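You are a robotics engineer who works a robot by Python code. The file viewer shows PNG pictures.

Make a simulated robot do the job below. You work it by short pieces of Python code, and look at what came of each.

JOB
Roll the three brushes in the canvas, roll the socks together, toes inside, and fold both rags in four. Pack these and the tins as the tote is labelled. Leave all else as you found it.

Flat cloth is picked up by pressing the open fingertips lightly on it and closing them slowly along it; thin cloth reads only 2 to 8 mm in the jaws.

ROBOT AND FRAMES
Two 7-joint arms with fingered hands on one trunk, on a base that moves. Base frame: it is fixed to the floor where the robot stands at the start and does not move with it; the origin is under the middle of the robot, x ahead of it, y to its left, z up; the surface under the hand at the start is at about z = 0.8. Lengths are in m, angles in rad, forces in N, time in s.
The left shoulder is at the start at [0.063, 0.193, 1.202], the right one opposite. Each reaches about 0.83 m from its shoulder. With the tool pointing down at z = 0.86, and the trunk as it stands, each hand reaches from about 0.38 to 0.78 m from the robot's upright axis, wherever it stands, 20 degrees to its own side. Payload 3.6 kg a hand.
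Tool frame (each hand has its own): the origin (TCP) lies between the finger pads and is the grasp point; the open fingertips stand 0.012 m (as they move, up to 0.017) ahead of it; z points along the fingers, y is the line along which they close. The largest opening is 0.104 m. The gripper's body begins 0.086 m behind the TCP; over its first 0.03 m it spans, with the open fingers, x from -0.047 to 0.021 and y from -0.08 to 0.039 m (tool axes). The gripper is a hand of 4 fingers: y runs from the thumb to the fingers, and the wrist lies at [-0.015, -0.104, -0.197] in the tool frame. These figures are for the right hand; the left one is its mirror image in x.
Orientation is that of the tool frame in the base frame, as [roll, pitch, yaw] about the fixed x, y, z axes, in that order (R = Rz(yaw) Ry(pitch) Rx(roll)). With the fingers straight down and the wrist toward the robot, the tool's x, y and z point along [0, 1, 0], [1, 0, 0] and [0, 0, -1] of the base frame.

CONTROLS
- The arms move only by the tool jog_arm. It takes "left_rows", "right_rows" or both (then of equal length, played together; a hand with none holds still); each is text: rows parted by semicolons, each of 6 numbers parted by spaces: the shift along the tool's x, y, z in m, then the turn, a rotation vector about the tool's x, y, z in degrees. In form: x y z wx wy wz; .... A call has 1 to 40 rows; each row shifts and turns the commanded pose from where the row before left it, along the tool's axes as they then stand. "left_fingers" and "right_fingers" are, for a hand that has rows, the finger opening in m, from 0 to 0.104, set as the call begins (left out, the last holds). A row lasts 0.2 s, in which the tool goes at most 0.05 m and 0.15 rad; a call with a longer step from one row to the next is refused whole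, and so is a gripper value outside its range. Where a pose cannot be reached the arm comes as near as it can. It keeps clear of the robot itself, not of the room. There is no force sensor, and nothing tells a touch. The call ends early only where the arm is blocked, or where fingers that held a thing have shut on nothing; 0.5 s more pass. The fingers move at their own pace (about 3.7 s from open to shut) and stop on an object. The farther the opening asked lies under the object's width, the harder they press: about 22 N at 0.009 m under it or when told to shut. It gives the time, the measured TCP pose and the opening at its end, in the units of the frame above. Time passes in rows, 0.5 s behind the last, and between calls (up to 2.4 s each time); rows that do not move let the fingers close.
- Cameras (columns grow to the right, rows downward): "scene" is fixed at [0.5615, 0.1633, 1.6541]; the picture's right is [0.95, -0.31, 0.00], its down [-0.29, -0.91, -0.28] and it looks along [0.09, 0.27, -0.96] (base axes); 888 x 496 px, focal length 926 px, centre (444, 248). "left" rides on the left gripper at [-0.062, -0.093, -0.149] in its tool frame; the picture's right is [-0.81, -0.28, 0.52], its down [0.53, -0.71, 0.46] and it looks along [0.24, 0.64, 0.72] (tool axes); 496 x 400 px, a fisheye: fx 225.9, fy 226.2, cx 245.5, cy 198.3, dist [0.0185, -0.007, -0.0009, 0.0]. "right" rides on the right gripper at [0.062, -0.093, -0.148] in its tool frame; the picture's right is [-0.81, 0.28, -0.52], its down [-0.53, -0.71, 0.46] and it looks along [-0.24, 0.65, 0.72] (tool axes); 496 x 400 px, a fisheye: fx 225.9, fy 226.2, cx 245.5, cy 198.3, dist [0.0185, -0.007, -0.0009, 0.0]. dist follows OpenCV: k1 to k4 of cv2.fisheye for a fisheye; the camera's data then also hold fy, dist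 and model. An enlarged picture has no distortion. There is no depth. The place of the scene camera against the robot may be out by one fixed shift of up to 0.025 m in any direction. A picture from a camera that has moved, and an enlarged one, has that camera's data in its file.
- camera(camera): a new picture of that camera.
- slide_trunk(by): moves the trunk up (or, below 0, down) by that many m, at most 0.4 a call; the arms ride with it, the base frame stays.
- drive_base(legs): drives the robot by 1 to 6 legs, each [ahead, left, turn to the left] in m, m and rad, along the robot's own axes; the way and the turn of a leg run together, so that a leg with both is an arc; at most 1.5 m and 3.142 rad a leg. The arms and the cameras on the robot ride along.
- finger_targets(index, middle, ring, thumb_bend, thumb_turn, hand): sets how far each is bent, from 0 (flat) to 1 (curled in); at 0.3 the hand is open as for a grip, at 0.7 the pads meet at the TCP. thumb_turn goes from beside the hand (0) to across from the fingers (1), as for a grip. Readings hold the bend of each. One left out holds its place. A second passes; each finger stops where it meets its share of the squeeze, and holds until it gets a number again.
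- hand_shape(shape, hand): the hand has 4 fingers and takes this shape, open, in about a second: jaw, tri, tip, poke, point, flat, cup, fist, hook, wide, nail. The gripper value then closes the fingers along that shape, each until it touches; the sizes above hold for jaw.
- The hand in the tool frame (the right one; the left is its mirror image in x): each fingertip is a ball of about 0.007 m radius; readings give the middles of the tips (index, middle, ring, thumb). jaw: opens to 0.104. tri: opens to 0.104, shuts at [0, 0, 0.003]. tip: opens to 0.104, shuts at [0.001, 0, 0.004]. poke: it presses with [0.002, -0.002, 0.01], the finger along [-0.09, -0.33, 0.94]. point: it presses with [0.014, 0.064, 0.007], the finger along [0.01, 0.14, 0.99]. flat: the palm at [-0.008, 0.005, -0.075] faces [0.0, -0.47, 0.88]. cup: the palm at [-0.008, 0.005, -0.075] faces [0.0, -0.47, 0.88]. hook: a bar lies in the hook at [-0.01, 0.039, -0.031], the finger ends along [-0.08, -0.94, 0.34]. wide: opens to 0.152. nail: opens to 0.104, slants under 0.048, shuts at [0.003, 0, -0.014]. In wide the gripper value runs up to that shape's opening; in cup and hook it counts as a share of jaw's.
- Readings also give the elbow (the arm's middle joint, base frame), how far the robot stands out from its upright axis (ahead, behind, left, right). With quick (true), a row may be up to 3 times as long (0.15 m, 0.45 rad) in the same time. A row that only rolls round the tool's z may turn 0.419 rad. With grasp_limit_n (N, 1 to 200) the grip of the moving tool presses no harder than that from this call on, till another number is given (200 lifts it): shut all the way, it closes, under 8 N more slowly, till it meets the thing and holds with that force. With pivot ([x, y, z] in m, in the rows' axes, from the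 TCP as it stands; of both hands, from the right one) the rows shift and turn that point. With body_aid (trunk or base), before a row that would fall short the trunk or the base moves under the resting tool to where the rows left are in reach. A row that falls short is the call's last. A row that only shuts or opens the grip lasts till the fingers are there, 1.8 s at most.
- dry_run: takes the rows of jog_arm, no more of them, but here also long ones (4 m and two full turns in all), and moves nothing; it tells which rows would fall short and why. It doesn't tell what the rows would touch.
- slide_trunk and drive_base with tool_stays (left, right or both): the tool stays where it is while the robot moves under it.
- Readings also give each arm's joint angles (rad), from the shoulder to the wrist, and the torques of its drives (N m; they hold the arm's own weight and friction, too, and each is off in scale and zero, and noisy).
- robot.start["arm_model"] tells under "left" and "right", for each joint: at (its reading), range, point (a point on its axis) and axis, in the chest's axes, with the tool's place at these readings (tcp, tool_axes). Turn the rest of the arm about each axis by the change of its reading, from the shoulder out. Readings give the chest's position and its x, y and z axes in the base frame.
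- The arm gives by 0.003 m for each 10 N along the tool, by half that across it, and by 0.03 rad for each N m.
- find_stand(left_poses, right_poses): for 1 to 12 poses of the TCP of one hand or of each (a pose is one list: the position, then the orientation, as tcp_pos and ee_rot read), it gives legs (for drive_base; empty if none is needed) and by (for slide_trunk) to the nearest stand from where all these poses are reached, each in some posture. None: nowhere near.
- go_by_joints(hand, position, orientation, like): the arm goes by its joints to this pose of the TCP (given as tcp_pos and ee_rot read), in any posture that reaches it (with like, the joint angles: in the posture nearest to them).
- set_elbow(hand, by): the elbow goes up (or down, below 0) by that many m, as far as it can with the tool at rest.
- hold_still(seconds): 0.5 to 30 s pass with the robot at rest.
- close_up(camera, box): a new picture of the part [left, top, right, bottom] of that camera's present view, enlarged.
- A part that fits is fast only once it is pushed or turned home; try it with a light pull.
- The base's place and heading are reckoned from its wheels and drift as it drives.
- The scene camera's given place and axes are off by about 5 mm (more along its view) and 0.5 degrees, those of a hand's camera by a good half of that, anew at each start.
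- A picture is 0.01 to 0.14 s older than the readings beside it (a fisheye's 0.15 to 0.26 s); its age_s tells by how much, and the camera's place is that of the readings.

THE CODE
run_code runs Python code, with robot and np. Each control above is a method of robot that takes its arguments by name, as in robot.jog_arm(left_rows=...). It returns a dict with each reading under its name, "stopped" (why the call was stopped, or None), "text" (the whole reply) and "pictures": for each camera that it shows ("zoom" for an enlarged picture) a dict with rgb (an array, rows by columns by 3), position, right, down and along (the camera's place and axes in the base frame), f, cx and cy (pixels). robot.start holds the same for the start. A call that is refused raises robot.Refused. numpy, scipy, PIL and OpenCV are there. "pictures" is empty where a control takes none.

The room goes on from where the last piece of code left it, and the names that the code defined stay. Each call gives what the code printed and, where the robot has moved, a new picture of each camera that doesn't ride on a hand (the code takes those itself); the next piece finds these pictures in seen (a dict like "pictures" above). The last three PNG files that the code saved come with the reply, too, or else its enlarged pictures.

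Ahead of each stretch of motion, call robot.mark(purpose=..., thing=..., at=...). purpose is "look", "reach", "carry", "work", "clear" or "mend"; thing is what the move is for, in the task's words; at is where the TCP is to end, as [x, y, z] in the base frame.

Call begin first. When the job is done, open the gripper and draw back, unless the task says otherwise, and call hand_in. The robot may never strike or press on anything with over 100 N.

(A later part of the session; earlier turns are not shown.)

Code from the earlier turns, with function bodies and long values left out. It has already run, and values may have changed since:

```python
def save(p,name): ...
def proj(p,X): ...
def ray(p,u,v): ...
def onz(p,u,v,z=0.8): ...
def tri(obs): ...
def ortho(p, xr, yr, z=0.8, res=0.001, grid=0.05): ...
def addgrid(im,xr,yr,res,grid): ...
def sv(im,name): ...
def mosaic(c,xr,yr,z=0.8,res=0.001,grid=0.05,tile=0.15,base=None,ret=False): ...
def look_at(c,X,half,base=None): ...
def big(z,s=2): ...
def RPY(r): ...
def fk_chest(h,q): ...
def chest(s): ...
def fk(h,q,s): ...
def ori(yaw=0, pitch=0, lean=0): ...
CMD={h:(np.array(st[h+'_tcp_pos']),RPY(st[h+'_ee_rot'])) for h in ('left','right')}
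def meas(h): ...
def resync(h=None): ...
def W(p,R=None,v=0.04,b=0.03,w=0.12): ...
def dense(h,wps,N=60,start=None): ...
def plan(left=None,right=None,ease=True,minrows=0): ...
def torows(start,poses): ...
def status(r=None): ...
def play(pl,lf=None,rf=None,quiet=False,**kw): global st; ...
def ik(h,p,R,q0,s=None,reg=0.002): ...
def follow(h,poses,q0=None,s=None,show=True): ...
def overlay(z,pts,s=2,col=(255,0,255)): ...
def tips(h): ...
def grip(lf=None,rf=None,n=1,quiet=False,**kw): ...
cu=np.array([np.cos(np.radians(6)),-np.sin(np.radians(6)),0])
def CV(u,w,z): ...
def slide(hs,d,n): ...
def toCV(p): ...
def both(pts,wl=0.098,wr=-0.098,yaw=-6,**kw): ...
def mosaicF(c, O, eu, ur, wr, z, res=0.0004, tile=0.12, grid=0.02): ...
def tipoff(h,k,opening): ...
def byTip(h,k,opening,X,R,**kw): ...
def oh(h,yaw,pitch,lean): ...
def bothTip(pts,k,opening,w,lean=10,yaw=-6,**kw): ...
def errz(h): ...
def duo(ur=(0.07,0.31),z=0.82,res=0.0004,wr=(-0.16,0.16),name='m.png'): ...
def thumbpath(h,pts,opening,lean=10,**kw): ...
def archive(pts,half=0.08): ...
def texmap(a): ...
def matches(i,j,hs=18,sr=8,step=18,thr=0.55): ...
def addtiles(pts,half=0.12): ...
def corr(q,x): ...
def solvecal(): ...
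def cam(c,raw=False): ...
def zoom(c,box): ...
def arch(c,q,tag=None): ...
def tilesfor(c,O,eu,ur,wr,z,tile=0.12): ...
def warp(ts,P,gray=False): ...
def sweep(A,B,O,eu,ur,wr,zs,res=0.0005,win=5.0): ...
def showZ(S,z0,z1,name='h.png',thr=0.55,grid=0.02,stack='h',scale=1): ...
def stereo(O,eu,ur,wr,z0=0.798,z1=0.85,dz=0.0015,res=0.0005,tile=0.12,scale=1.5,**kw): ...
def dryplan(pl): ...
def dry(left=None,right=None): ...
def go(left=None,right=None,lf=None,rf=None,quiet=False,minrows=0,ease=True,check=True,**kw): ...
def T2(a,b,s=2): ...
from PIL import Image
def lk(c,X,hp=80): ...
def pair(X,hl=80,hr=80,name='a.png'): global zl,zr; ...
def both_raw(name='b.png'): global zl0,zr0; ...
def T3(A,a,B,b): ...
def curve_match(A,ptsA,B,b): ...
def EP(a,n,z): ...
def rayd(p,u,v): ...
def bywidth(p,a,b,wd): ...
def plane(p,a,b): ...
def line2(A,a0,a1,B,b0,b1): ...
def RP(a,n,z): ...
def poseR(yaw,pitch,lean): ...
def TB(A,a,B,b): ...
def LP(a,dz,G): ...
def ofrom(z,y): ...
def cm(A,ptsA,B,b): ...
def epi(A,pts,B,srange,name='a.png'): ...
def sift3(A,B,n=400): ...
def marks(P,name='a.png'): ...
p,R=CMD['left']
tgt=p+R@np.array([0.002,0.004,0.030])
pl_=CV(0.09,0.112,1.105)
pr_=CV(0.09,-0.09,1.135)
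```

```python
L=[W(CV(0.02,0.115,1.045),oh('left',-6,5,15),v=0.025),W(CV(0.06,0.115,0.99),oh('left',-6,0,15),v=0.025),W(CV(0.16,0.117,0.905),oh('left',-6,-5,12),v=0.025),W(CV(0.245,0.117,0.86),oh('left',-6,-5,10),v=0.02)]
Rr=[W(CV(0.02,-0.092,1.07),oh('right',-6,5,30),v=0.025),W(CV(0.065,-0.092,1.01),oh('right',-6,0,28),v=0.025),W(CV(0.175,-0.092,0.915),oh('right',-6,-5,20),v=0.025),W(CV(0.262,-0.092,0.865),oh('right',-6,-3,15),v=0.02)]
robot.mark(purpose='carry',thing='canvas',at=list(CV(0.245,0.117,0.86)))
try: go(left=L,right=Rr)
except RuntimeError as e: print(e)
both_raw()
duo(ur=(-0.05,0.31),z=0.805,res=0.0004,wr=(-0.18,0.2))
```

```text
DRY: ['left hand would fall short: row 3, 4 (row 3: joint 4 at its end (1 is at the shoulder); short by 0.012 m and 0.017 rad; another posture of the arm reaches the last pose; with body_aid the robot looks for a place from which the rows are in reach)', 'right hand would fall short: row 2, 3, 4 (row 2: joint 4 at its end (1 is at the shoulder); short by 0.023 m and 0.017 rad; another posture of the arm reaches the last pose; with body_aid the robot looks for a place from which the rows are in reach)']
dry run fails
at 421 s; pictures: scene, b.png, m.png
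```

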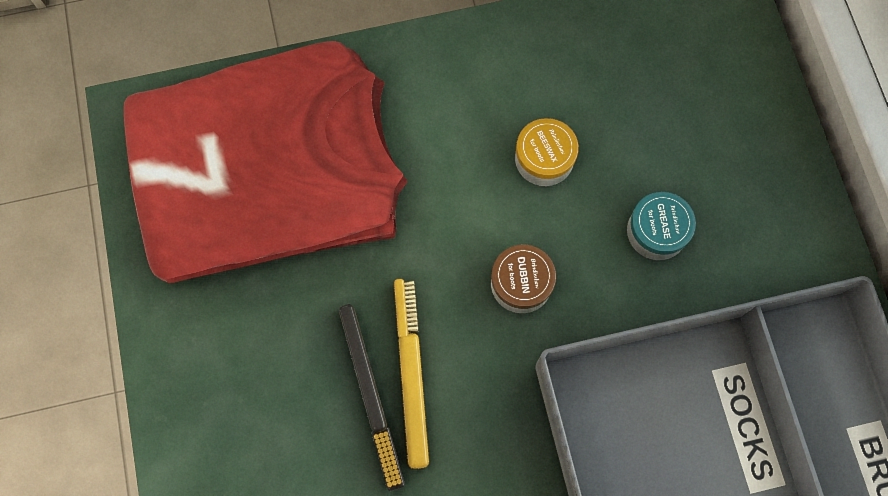

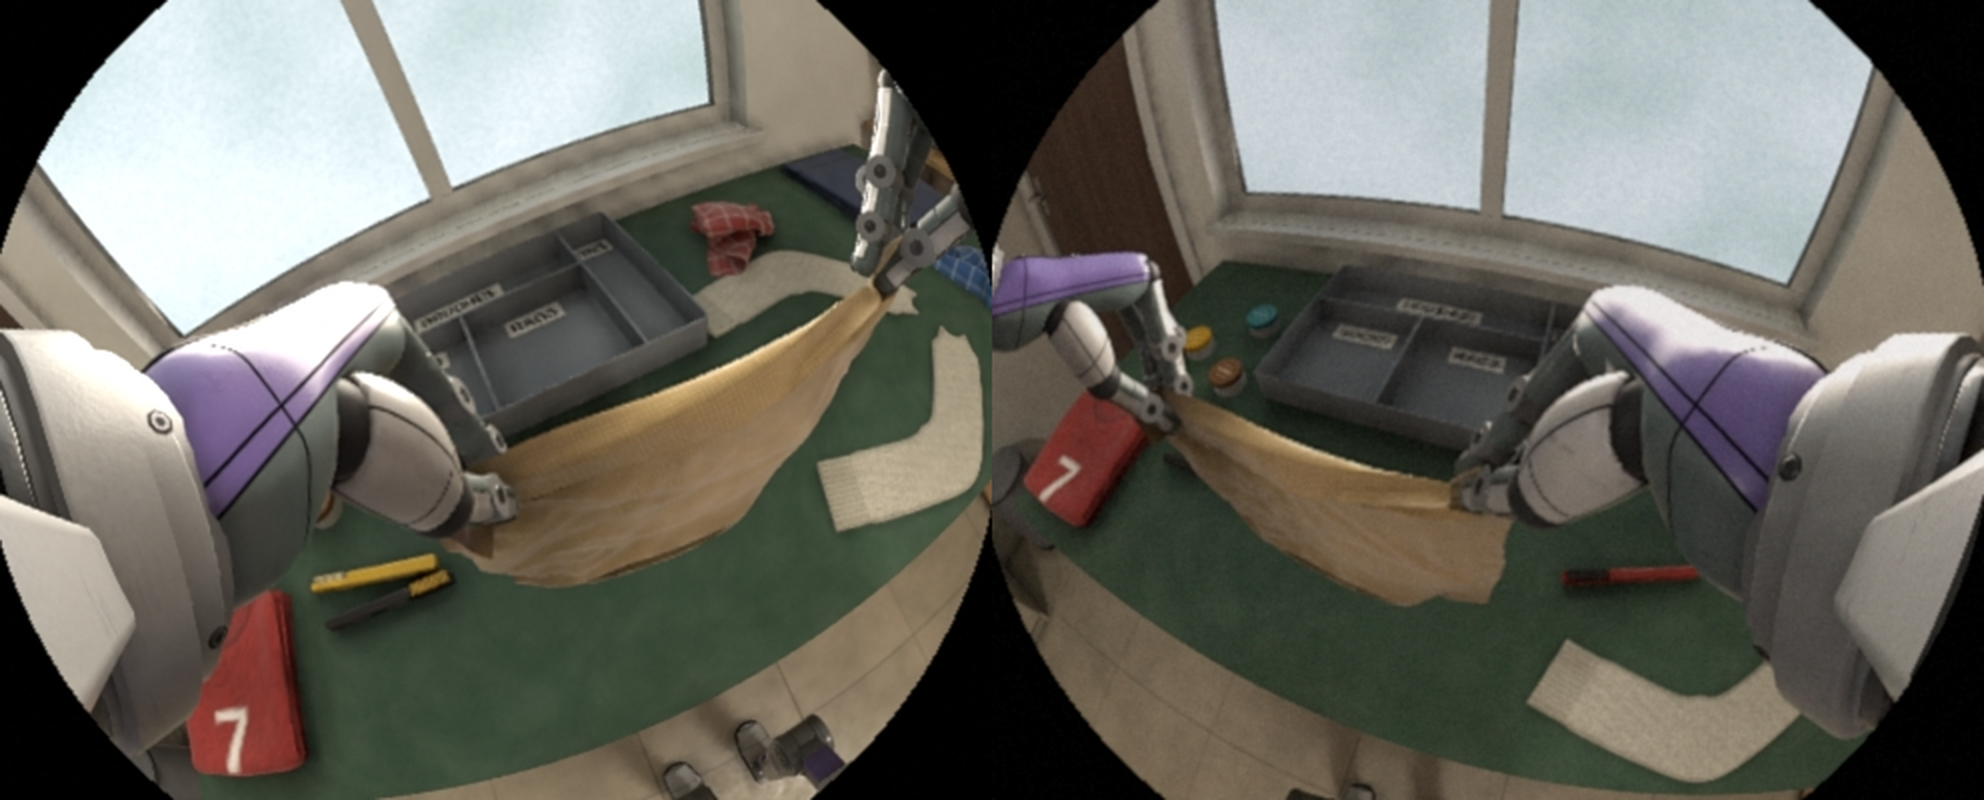

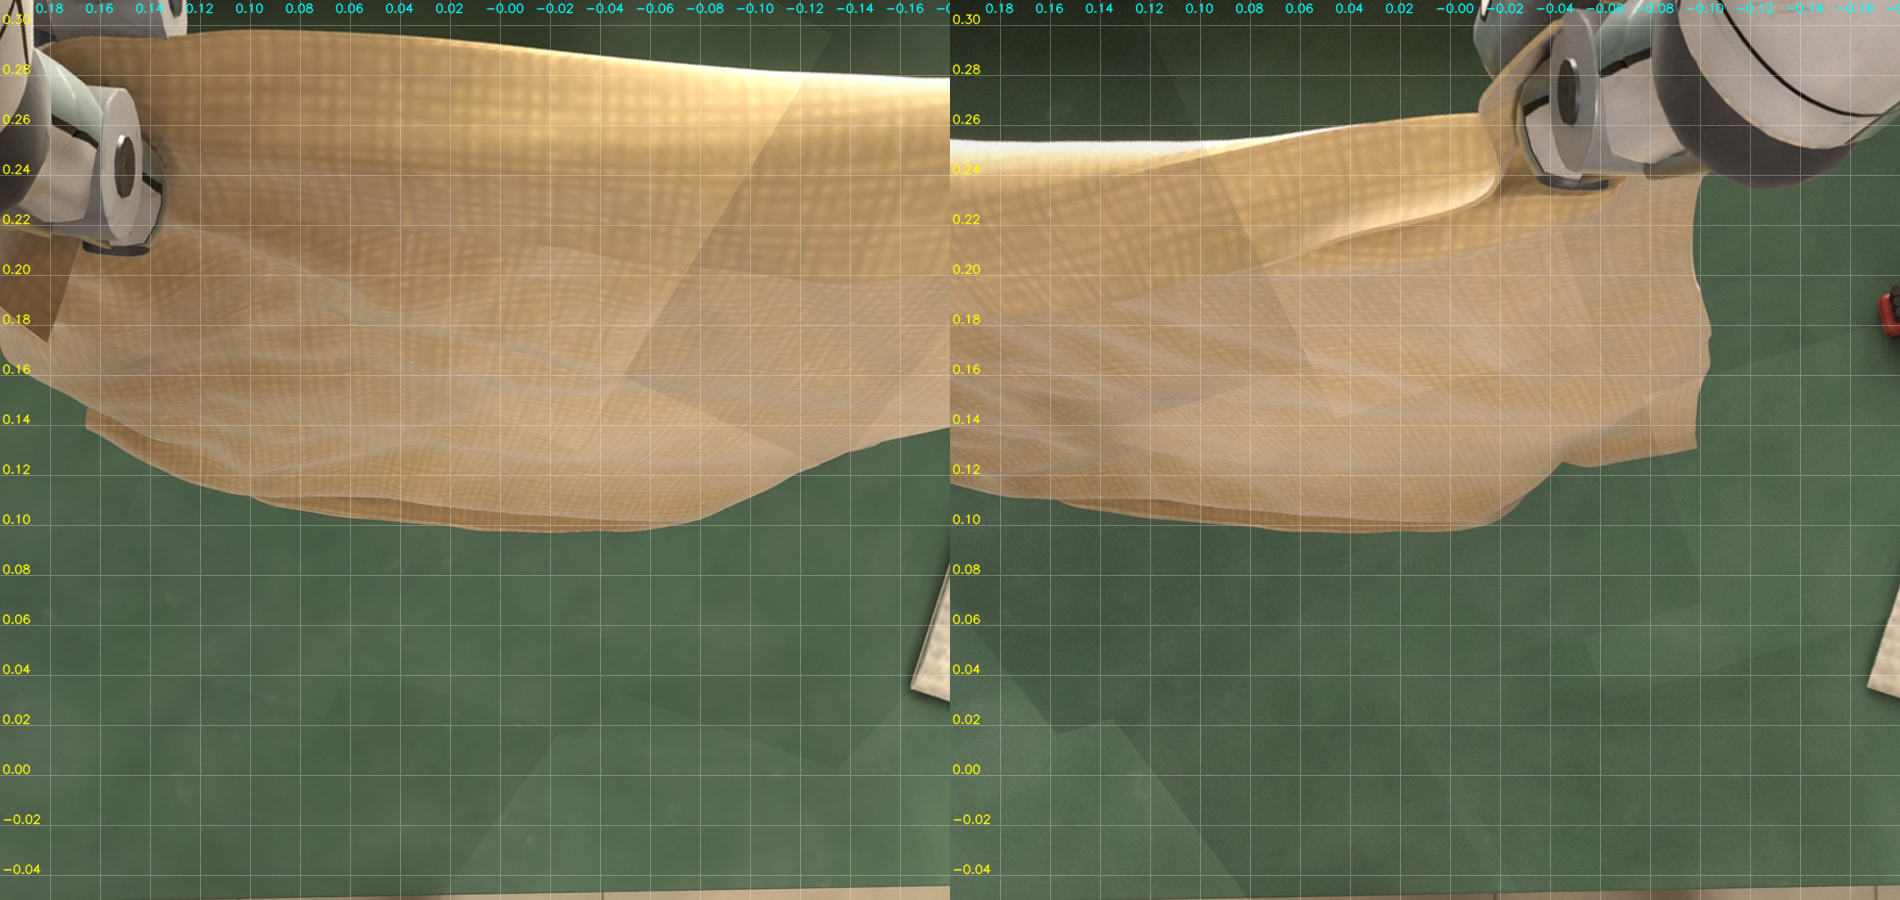

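```python
L=[W(CV(0.02,0.115,1.045),oh('left',-6,-22,15),v=0.025),W(CV(0.06,0.115,0.99),oh('left',-6,-22,15),v=0.025),W(CV(0.16,0.117,0.905),oh('left',-6,-15,12),v=0.025),W(CV(0.24,0.117,0.86),oh('left',-6,-5,10),v=0.02)]
Rr=[W(CV(0.02,-0.092,1.07),oh('right',-6,-22,30),v=0.025),W(CV(0.065,-0.092,1.01),oh('right',-6,-22,28),v=0.025),W(CV(0.175,-0.092,0.915),oh('right',-6,-15,20),v=0.025),W(CV(0.258,-0.092,0.865),oh('right',-6,-3,15),v=0.02)]
if dry(L,Rr):
    robot.mark(purpose='carry',thing='canvas',at=list(CV(0.24,0.117,0.86)))
    try: go(left=L,right=Rr)
    except RuntimeError as e: print(e)
    both_raw()
    duo(ur=(-0.05,0.31),z=0.805,res=0.0004,wr=(-0.18,0.2))
```

```text
left: p=[0.5859 0.0853 0.8592] err=[-1.  -2.  -0.8]mm 0.4deg open=0.0 q=[ 1.66  0.64 -1.52  1.56  0.92 -0.95  1.04]
right: p=[ 0.5811 -0.1195  0.8657] err=[-1.9  3.   0.7]mm 0.5deg open=0.0 q=[ 2.03  0.69 -2.08  1.68  0.86 -0.7   1.64]
t 425.3 stopped None chest [0.0441, -0.0, 1.2117] base [-0.0002, 0.001, 0.001]
at 431 s; pictures: scene, b.png, m.png
```

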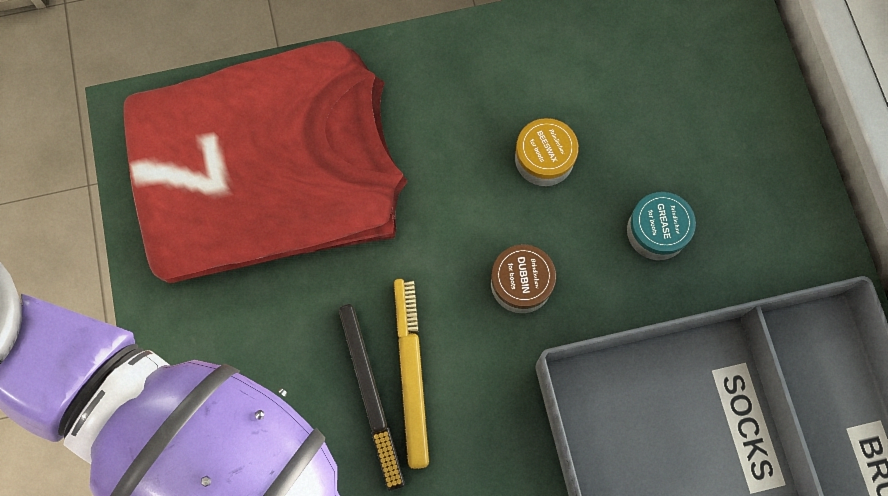

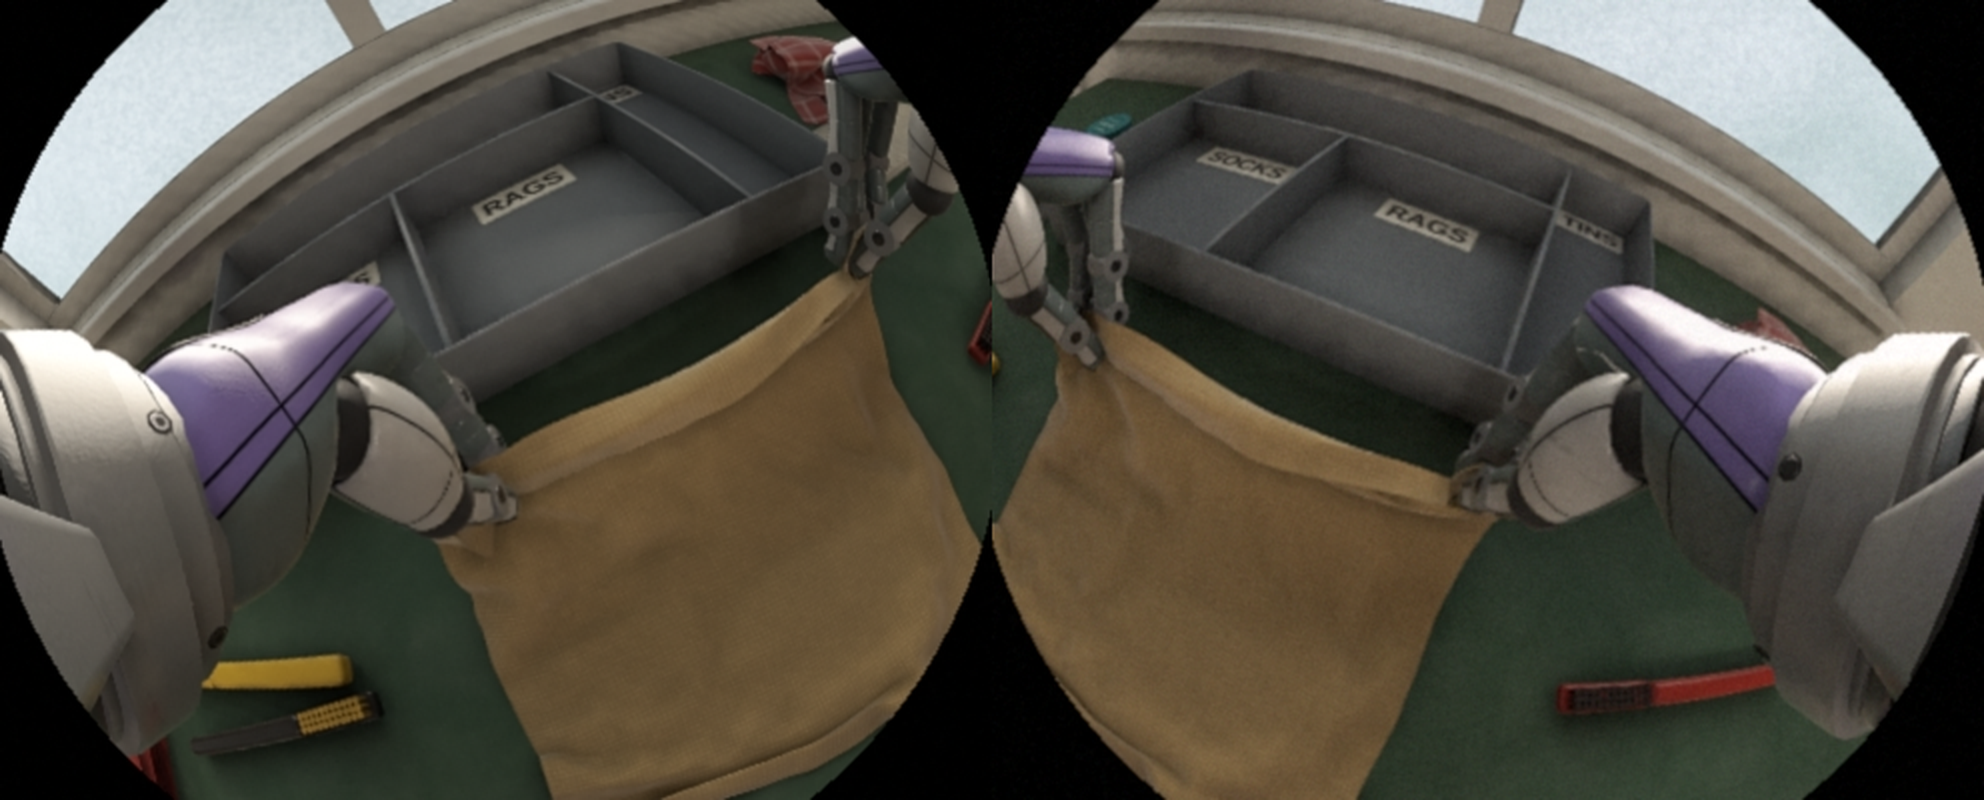

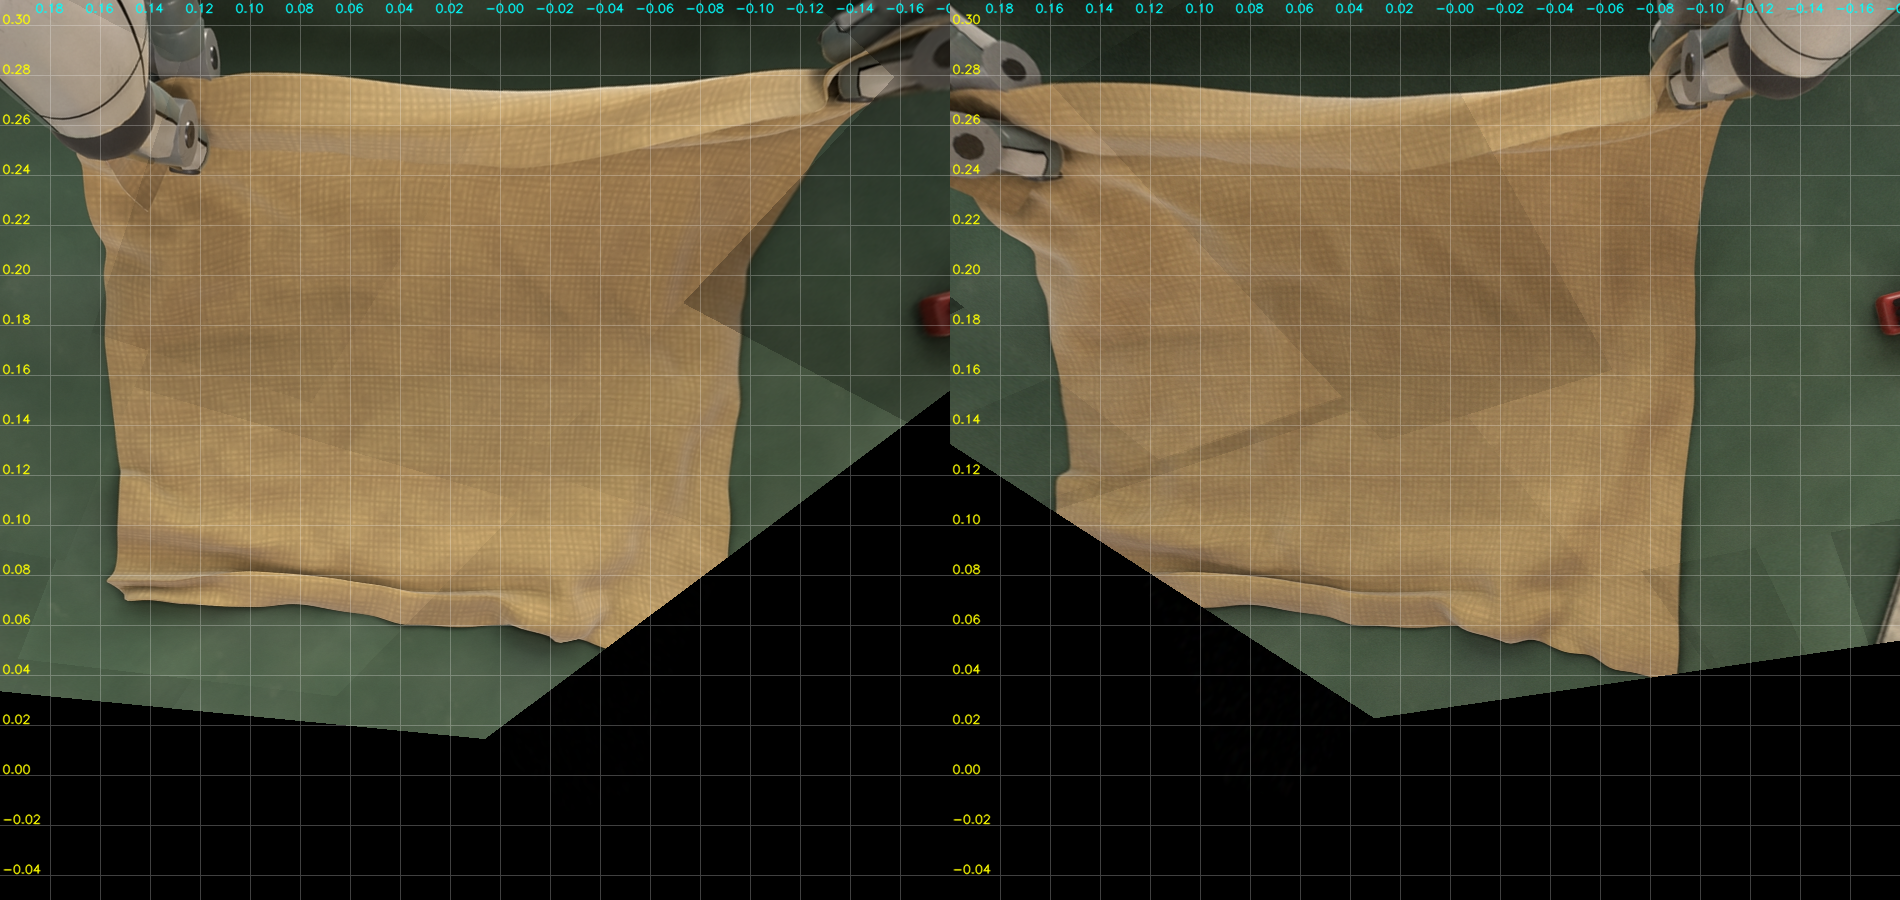

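```python
pl_=CV(0.262,0.113,0.822); pr_=CV(0.275,-0.088,0.826)
robot.mark(purpose='carry',thing='canvas',at=list(pl_))
try: go(left=[W(pl_,oh('left',-6,8,10),v=0.015)],right=[W(pr_,oh('right',-6,10,15),v=0.015)])
except RuntimeError as e: print(e)
robot.mark(purpose='clear',thing='canvas',at=list(CV(0.24,0.113,0.90)))
try: grip(lf=0.022,rf=0.022,n=1)
except RuntimeError as e: print(e)
go(left=[W(CV(0.264,0.113,0.86),oh('left',-6,8,10),v=0.02),W(CV(0.23,0.13,0.91),oh('left',-6,0,10),v=0.025)],right=[W(CV(0.277,-0.088,0.865),oh('right',-6,10,15),v=0.02),W(CV(0.23,-0.11,0.91),oh('right',-6,0,10),v=0.025)],lf=0.036,rf=0.036)
duo(ur=(0.0,0.33),z=0.805,res=0.0004,wr=(-0.18,0.2))
```

```text
left: p=[0.6087 0.0803 0.8224] err=[ 0.3 -0.7  0.4]mm 0.3deg open=0.0 q=[ 1.5   0.62 -1.5   1.54  0.5  -0.77  1.24]
right: p=[ 0.5992 -0.12    0.8268] err=[-1.1  0.3  0.8]mm 0.3deg open=0.0 q=[ 1.8   0.7  -1.96  1.66  0.3  -0.74  1.91]
t 432.7 stopped None chest [0.0441, -0.0, 1.2117] base [-0.0002, 0.001, 0.001]
left: p=[0.6091 0.0815 0.8225] err=[0.7 0.5 0.5]mm 0.3deg open=0.0225 q=[ 1.5   0.63 -1.5   1.54  0.5  -0.77  1.24]
right: p=[ 0.5994 -0.1208  0.827 ] err=[-0.9 -0.5  1. ]mm 0.2deg open=0.0237 q=[ 1.8   0.7  -1.96  1.66  0.3  -0.74  1.91]
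t 433.8 stopped None chest [0.044, -0.0, 1.2117] base [-0.0002, 0.001, 0.001]
left: p=[0.5787 0.1013 0.91  ] err=[0.4 0.1 0. ]mm 0.4deg open=0.0357 q=[ 1.7   0.75 -1.48  1.75  0.85 -1.    1.11]
right: p=[ 0.552  -0.1374  0.9109] err=[-1.2  0.   0.9]mm 0.3deg open=0.037 q=[ 2.13  0.8  -2.06  1.91  0.8  -0.9   1.65]
t 435.6 stopped None chest [0.0444, 0.0001, 1.2112] base [-0.0002, 0.001, 0.001]
at 436 s; pictures: scene, m.png
```

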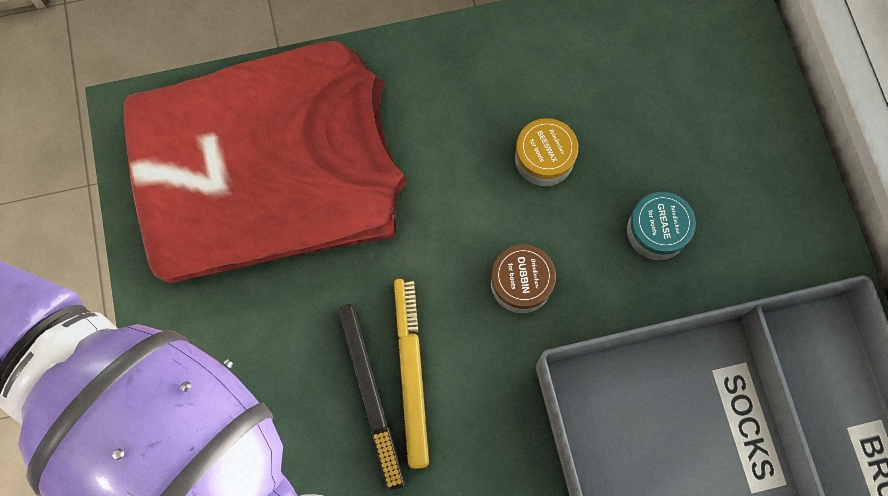

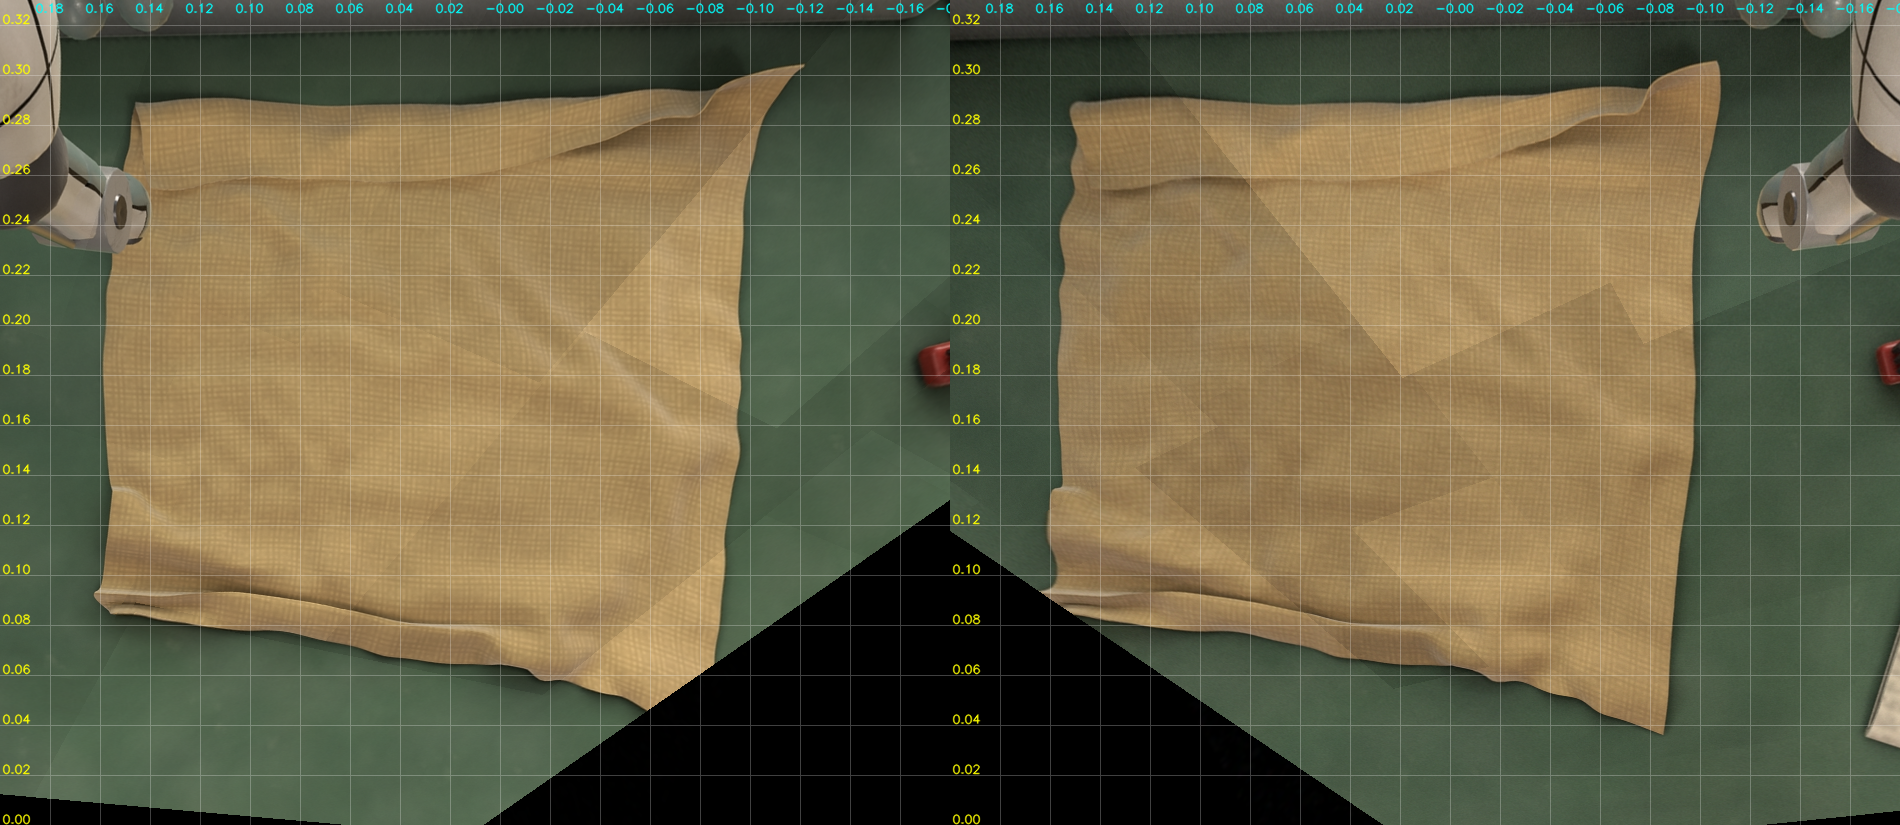

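```python
pair(CV(0.27,0.06,0.805),60,50)
A=np.array(Image.open('a.png'))
pair(CV(0.09,0.10,0.805),45,30,name='b.png')
```

```text
right pic starts at col 992 (992, 992, 3) (992, 992, 3)
right pic starts at col 992 (992, 992, 3) (992, 992, 3)
at 436 s; pictures: a.png, b.png
```

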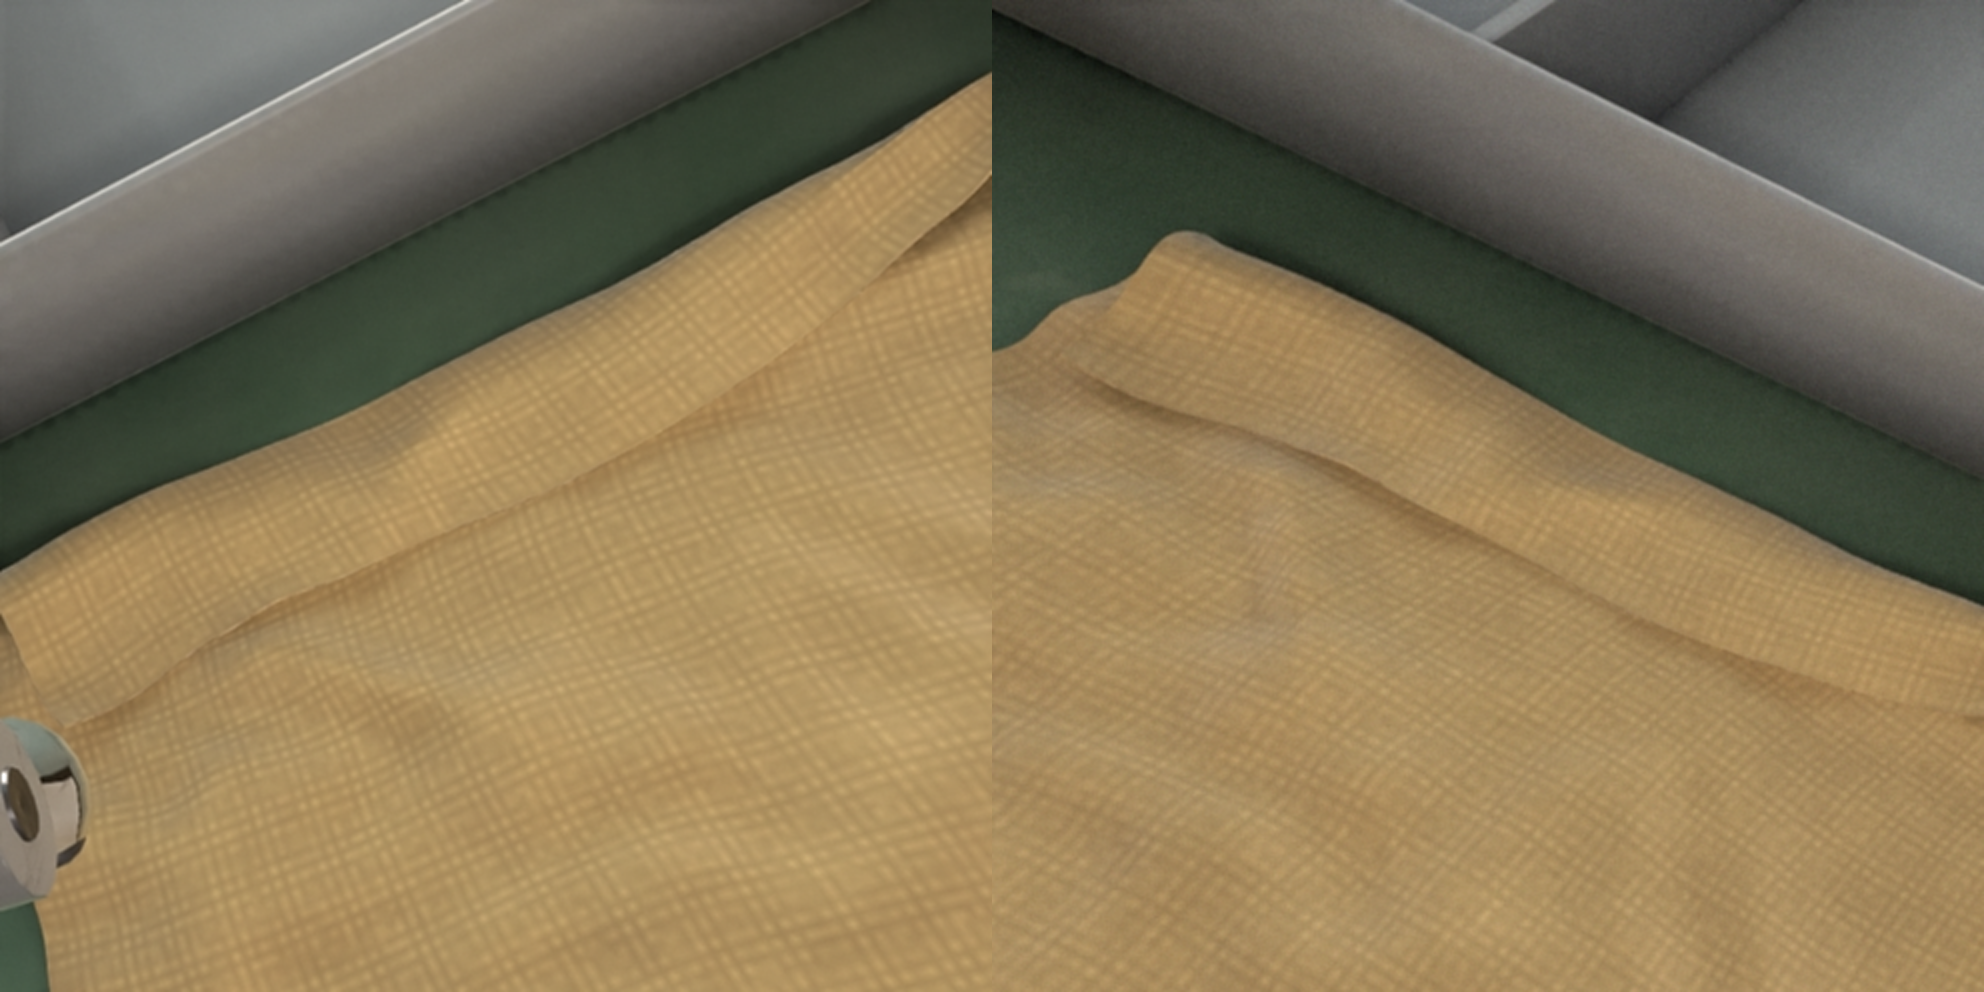

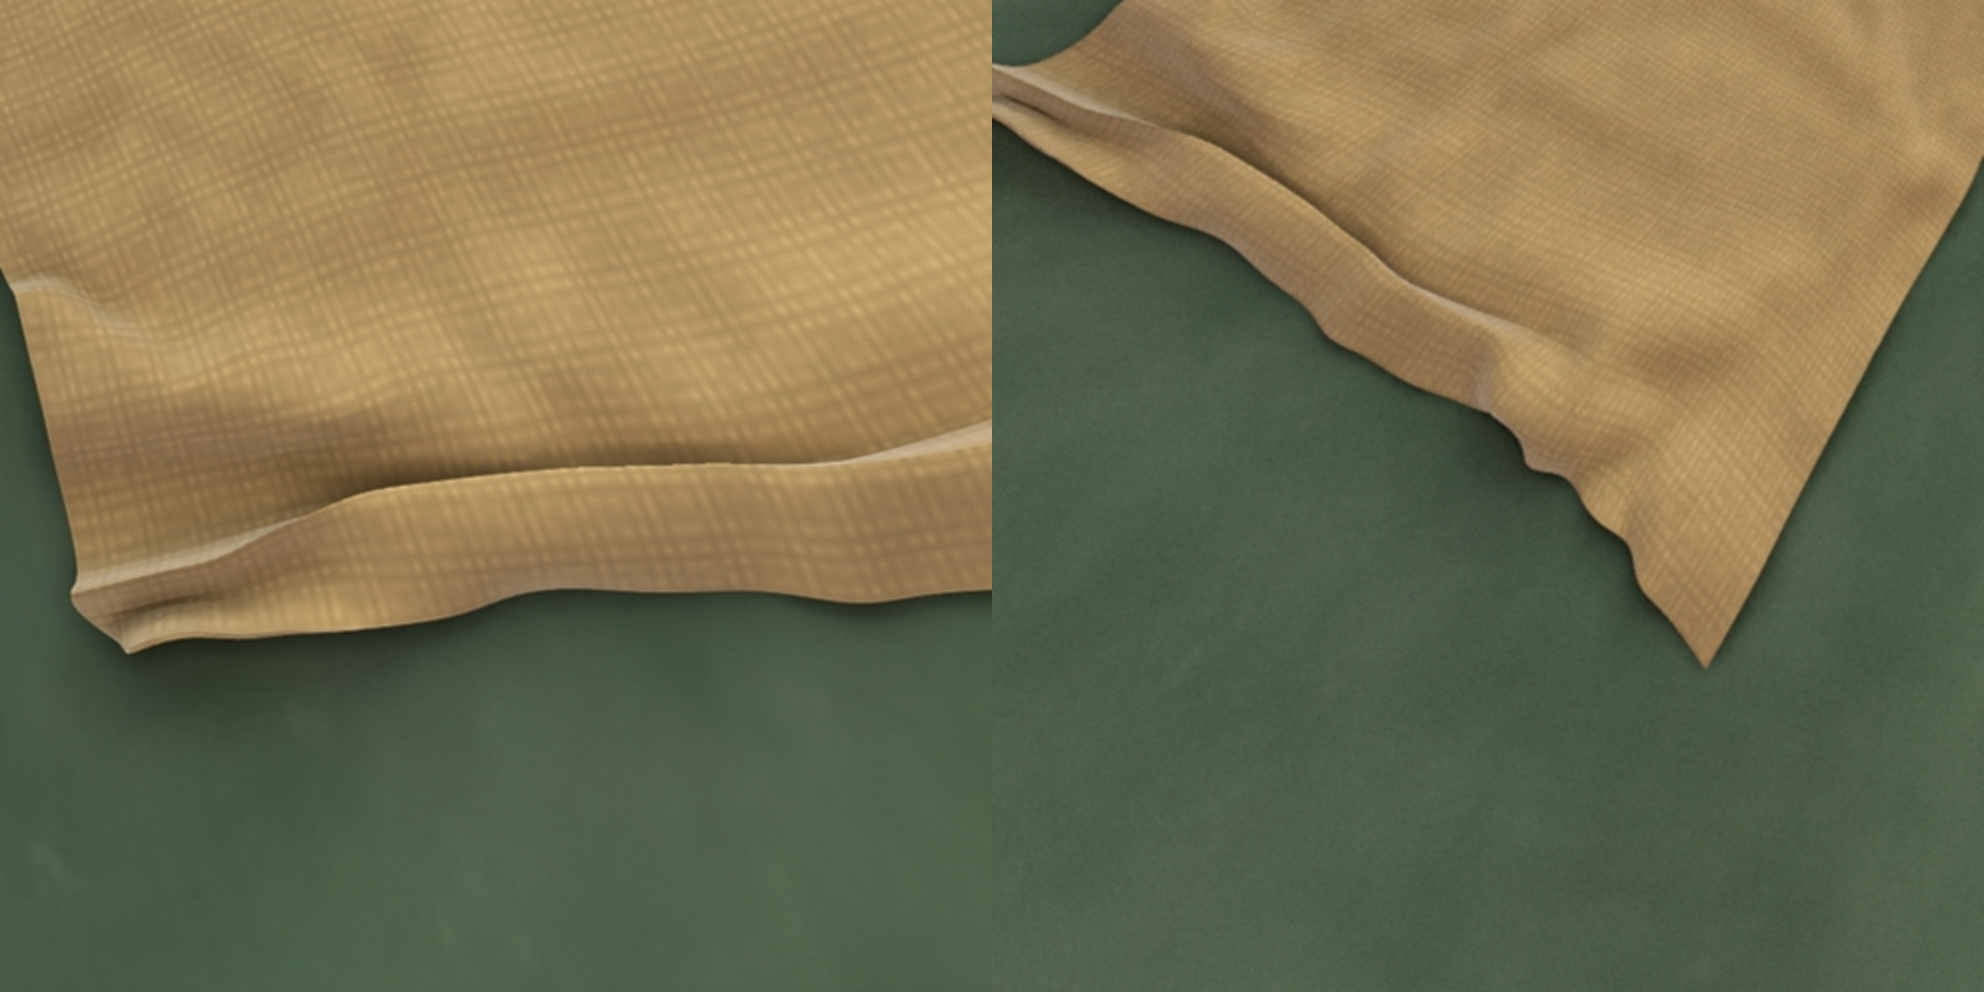

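```python
for op in (0,0.012,0.04): print(op,[np.round(tipoff('left',k,op),4) for k in ('index','middle','ring','thumb')] if True else '')
```

```text
0 [array([-0.006 ,  0.0075,  0.004 ]), array([0.011 , 0.0075, 0.004 ]), array([0.028 , 0.0075, 0.    ]), array([ 0.    , -0.0075,  0.003 ])]
0.012 [array([-0.006 ,  0.0135,  0.004 ]), array([0.011 , 0.0135, 0.004 ]), array([0.028 , 0.0135, 0.    ]), array([ 0.    , -0.0135,  0.003 ])]
0.04 [array([-0.006 ,  0.0275,  0.004 ]), array([0.011 , 0.0275, 0.004 ]), array([0.028 , 0.0275, 0.    ]), array([ 0.    , -0.0275,  0.003 ])]
at 436 s; pictures: none, as the robot has not moved
```

```python
def depth(h,R,op): return {k:round(float(-(R@tipoff(h,k,op))[2]),4) for k in ('index','middle','ring','thumb')}
Rr_=oh('right',-6,-5,6); Rl_=oh('left',-6,5,14)
dr=depth('right',Rr_,0.0); dl=depth('left',Rl_,0.0); print(dr,dl)
zr_=0.8100+max(dr.values())-0.0009; zl_=0.8066+max(dl.values())-0.0003
pr_=CV(0.262,0.088,zr_); pl_=CV(0.13,0.105,zl_)
L=[W(CV(0.13,0.125,0.86),Rl_,v=0.03),W(pl_+[0,0,0.012],Rl_,v=0.02,b=0.005),W(pl_,Rl_,v=0.006)]
Rr=[W(CV(0.258,0.0,0.89),Rr_,v=0.035),W(pr_+[0,0,0.025],Rr_,v=0.025,b=0.01),W(pr_,Rr_,v=0.008)]
if dry(L,Rr):
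    robot.mark(purpose='mend',thing='canvas hem',at=list(pr_))
    go(left=L,right=Rr,lf=0.0,rf=0.0,grasp_limit_n=8)
    pair(CV(0.26,0.08,0.81),90,70)
```

```text
{'index': 0.004, 'middle': 0.0058, 'ring': 0.0036, 'thumb': 0.0023} {'index': 0.0018, 'middle': 0.0059, 'ring': 0.0061, 'thumb': 0.0036}
left: p=[0.479  0.0866 0.8158] err=[ 2.7 -0.2  3.4]mm 0.4deg open=0.0 q=[ 1.37  0.87 -1.52  2.02  0.3  -0.91  1.48]
right: p=[0.6055 0.0558 0.8154] err=[-0.3 -0.3  0.5]mm 0.1deg open=0.0 q=[ 1.86  0.07 -2.    1.14  0.99 -0.91  1.58]
t 438.5 stopped None chest [0.0445, -0.0002, 1.2102] base [-0.0002, 0.001, 0.001]
right pic starts at col 992 (992, 992, 3) (992, 992, 3)
at 439 s; pictures: scene, a.png
```

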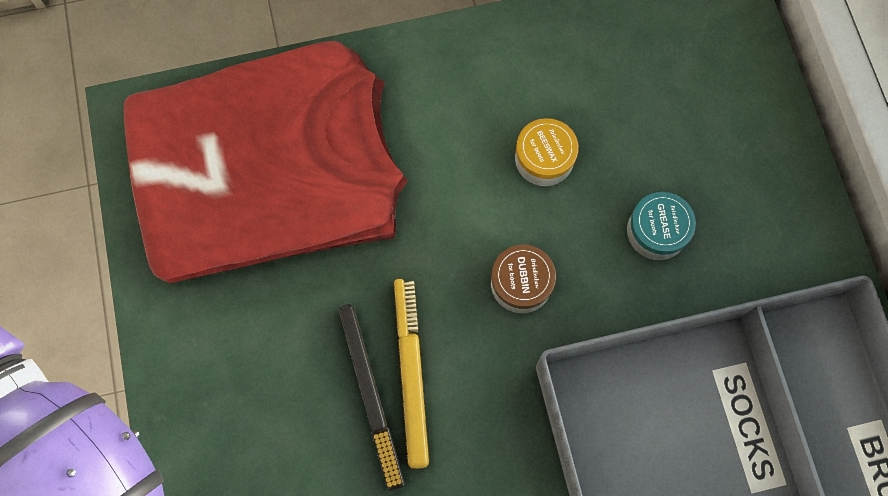

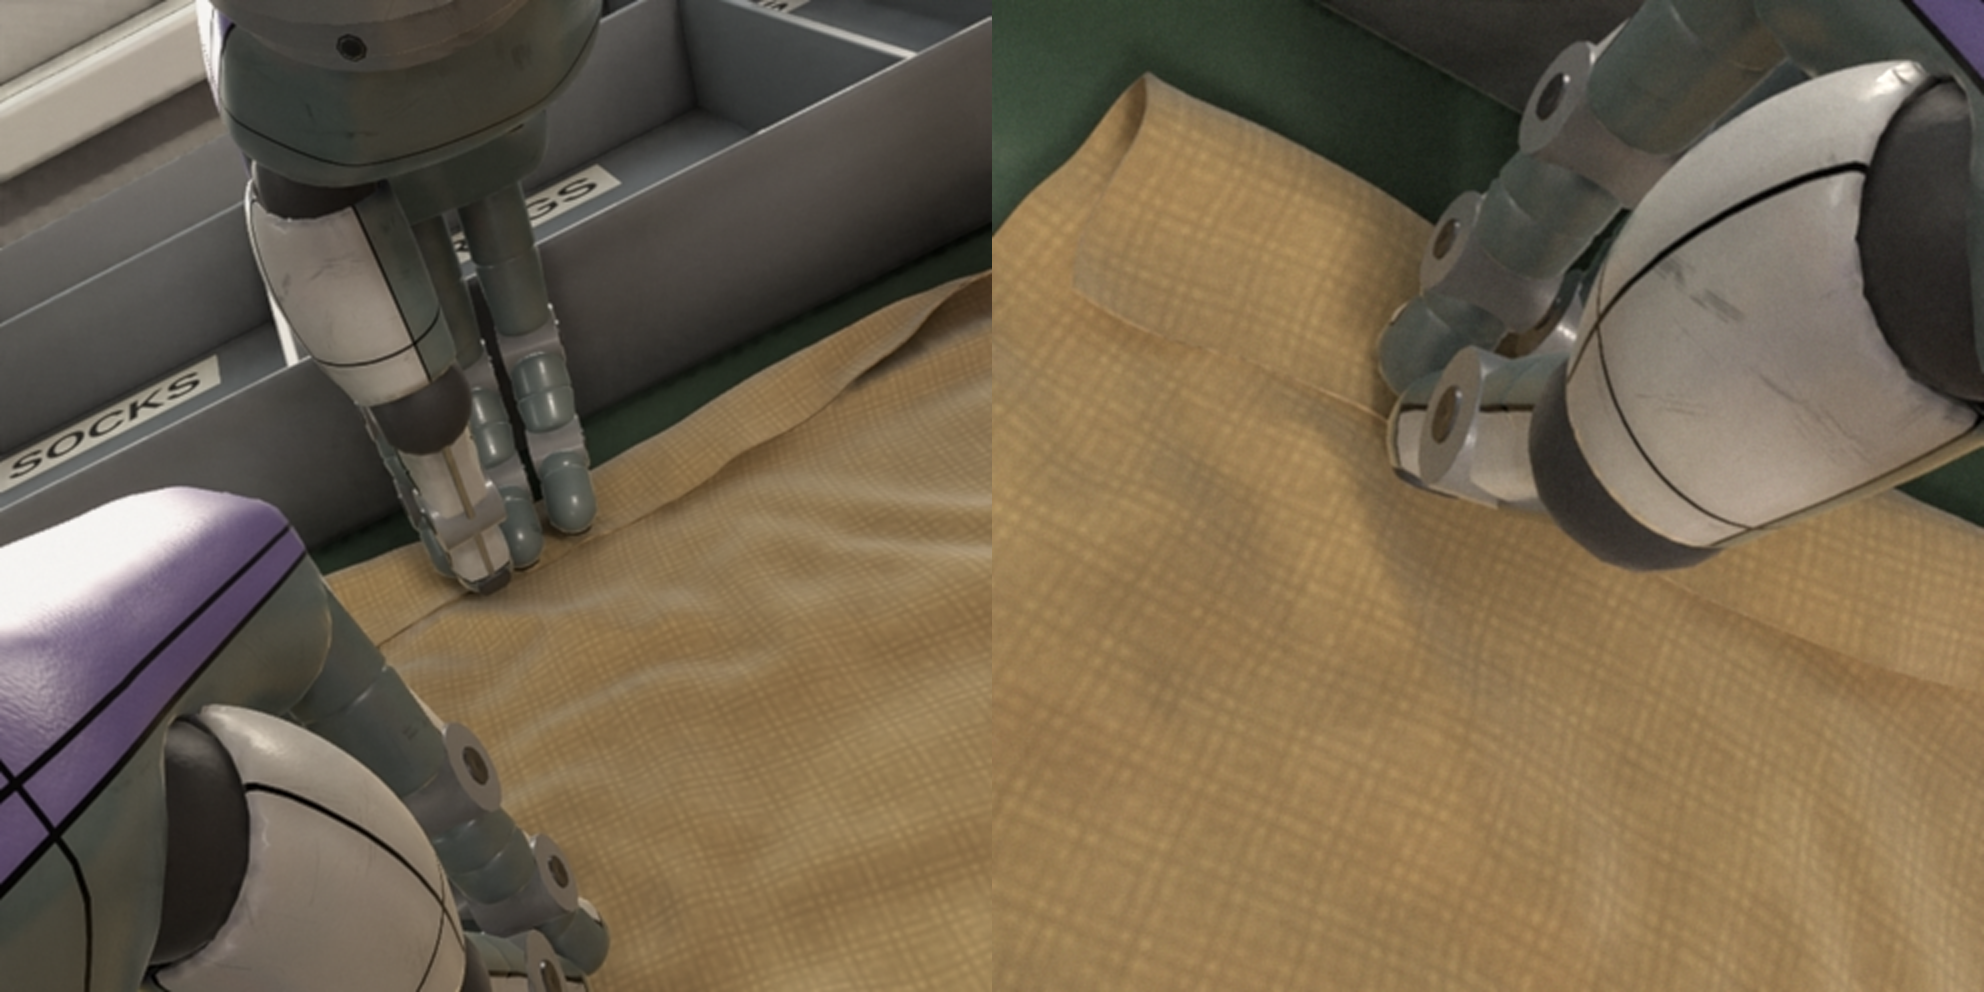

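```python
go(left=[W(CMD['left'][0]+[0,0,0.0008],Rl_,v=0.005)],right=[W(CMD['right'][0]-[0,0,0.0009],Rr_,v=0.005)])
print(np.round(tips('right'),4),np.round(tips('left'),4))
tg=CMD['left'][0]-0.035*np.r_[cu[:2],0]
robot.mark(purpose='work',thing='canvas hem',at=list(tg))
go(left=[W(tg,Rl_,v=0.006)])
pair(CV(0.26,0.08,0.81),90,70)
```

```text
left: p=[0.4789 0.0866 0.8158] err=[ 2.6 -0.2  2.6]mm 0.5deg open=0.0 q=[ 1.37  0.87 -1.52  2.02  0.3  -0.91  1.48]
right: p=[0.6055 0.0558 0.8148] err=[-0.3 -0.3  0.8]mm 0.2deg open=0.0 q=[ 1.86  0.07 -2.    1.14  0.99 -0.91  1.58]
t 441.8 stopped None chest [0.0445, -0.0002, 1.2101] base [-0.0002, 0.001, 0.001]
[[0.6114 0.0629 0.8111]
 [0.6044 0.0455 0.8089]
 [0.6024 0.0294 0.8124]
 [0.6013 0.0567 0.8133]] [[0.481  0.08   0.8133]
 [0.4826 0.0958 0.8095]
 [0.483  0.1128 0.8087]
 [0.4735 0.0873 0.812 ]]
left: p=[0.4446 0.0902 0.816 ] err=[ 3.1 -0.3  2.8]mm 0.4deg open=0.0 q=[ 1.32  0.92 -1.54  2.13  0.22 -0.96  1.54]
right: p=[0.6054 0.056  0.8147] err=[-0.4 -0.1  0.7]mm 0.2deg open=0.0 q=[ 1.86  0.07 -2.    1.14  0.99 -0.9   1.58]
t 443.7 stopped None chest [0.0442, -0.0001, 1.2112] base [-0.0002, 0.001, 0.001]
right pic starts at col 992 (992, 992, 3) (992, 992, 3)
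at 444 s; pictures: scene, a.png
```

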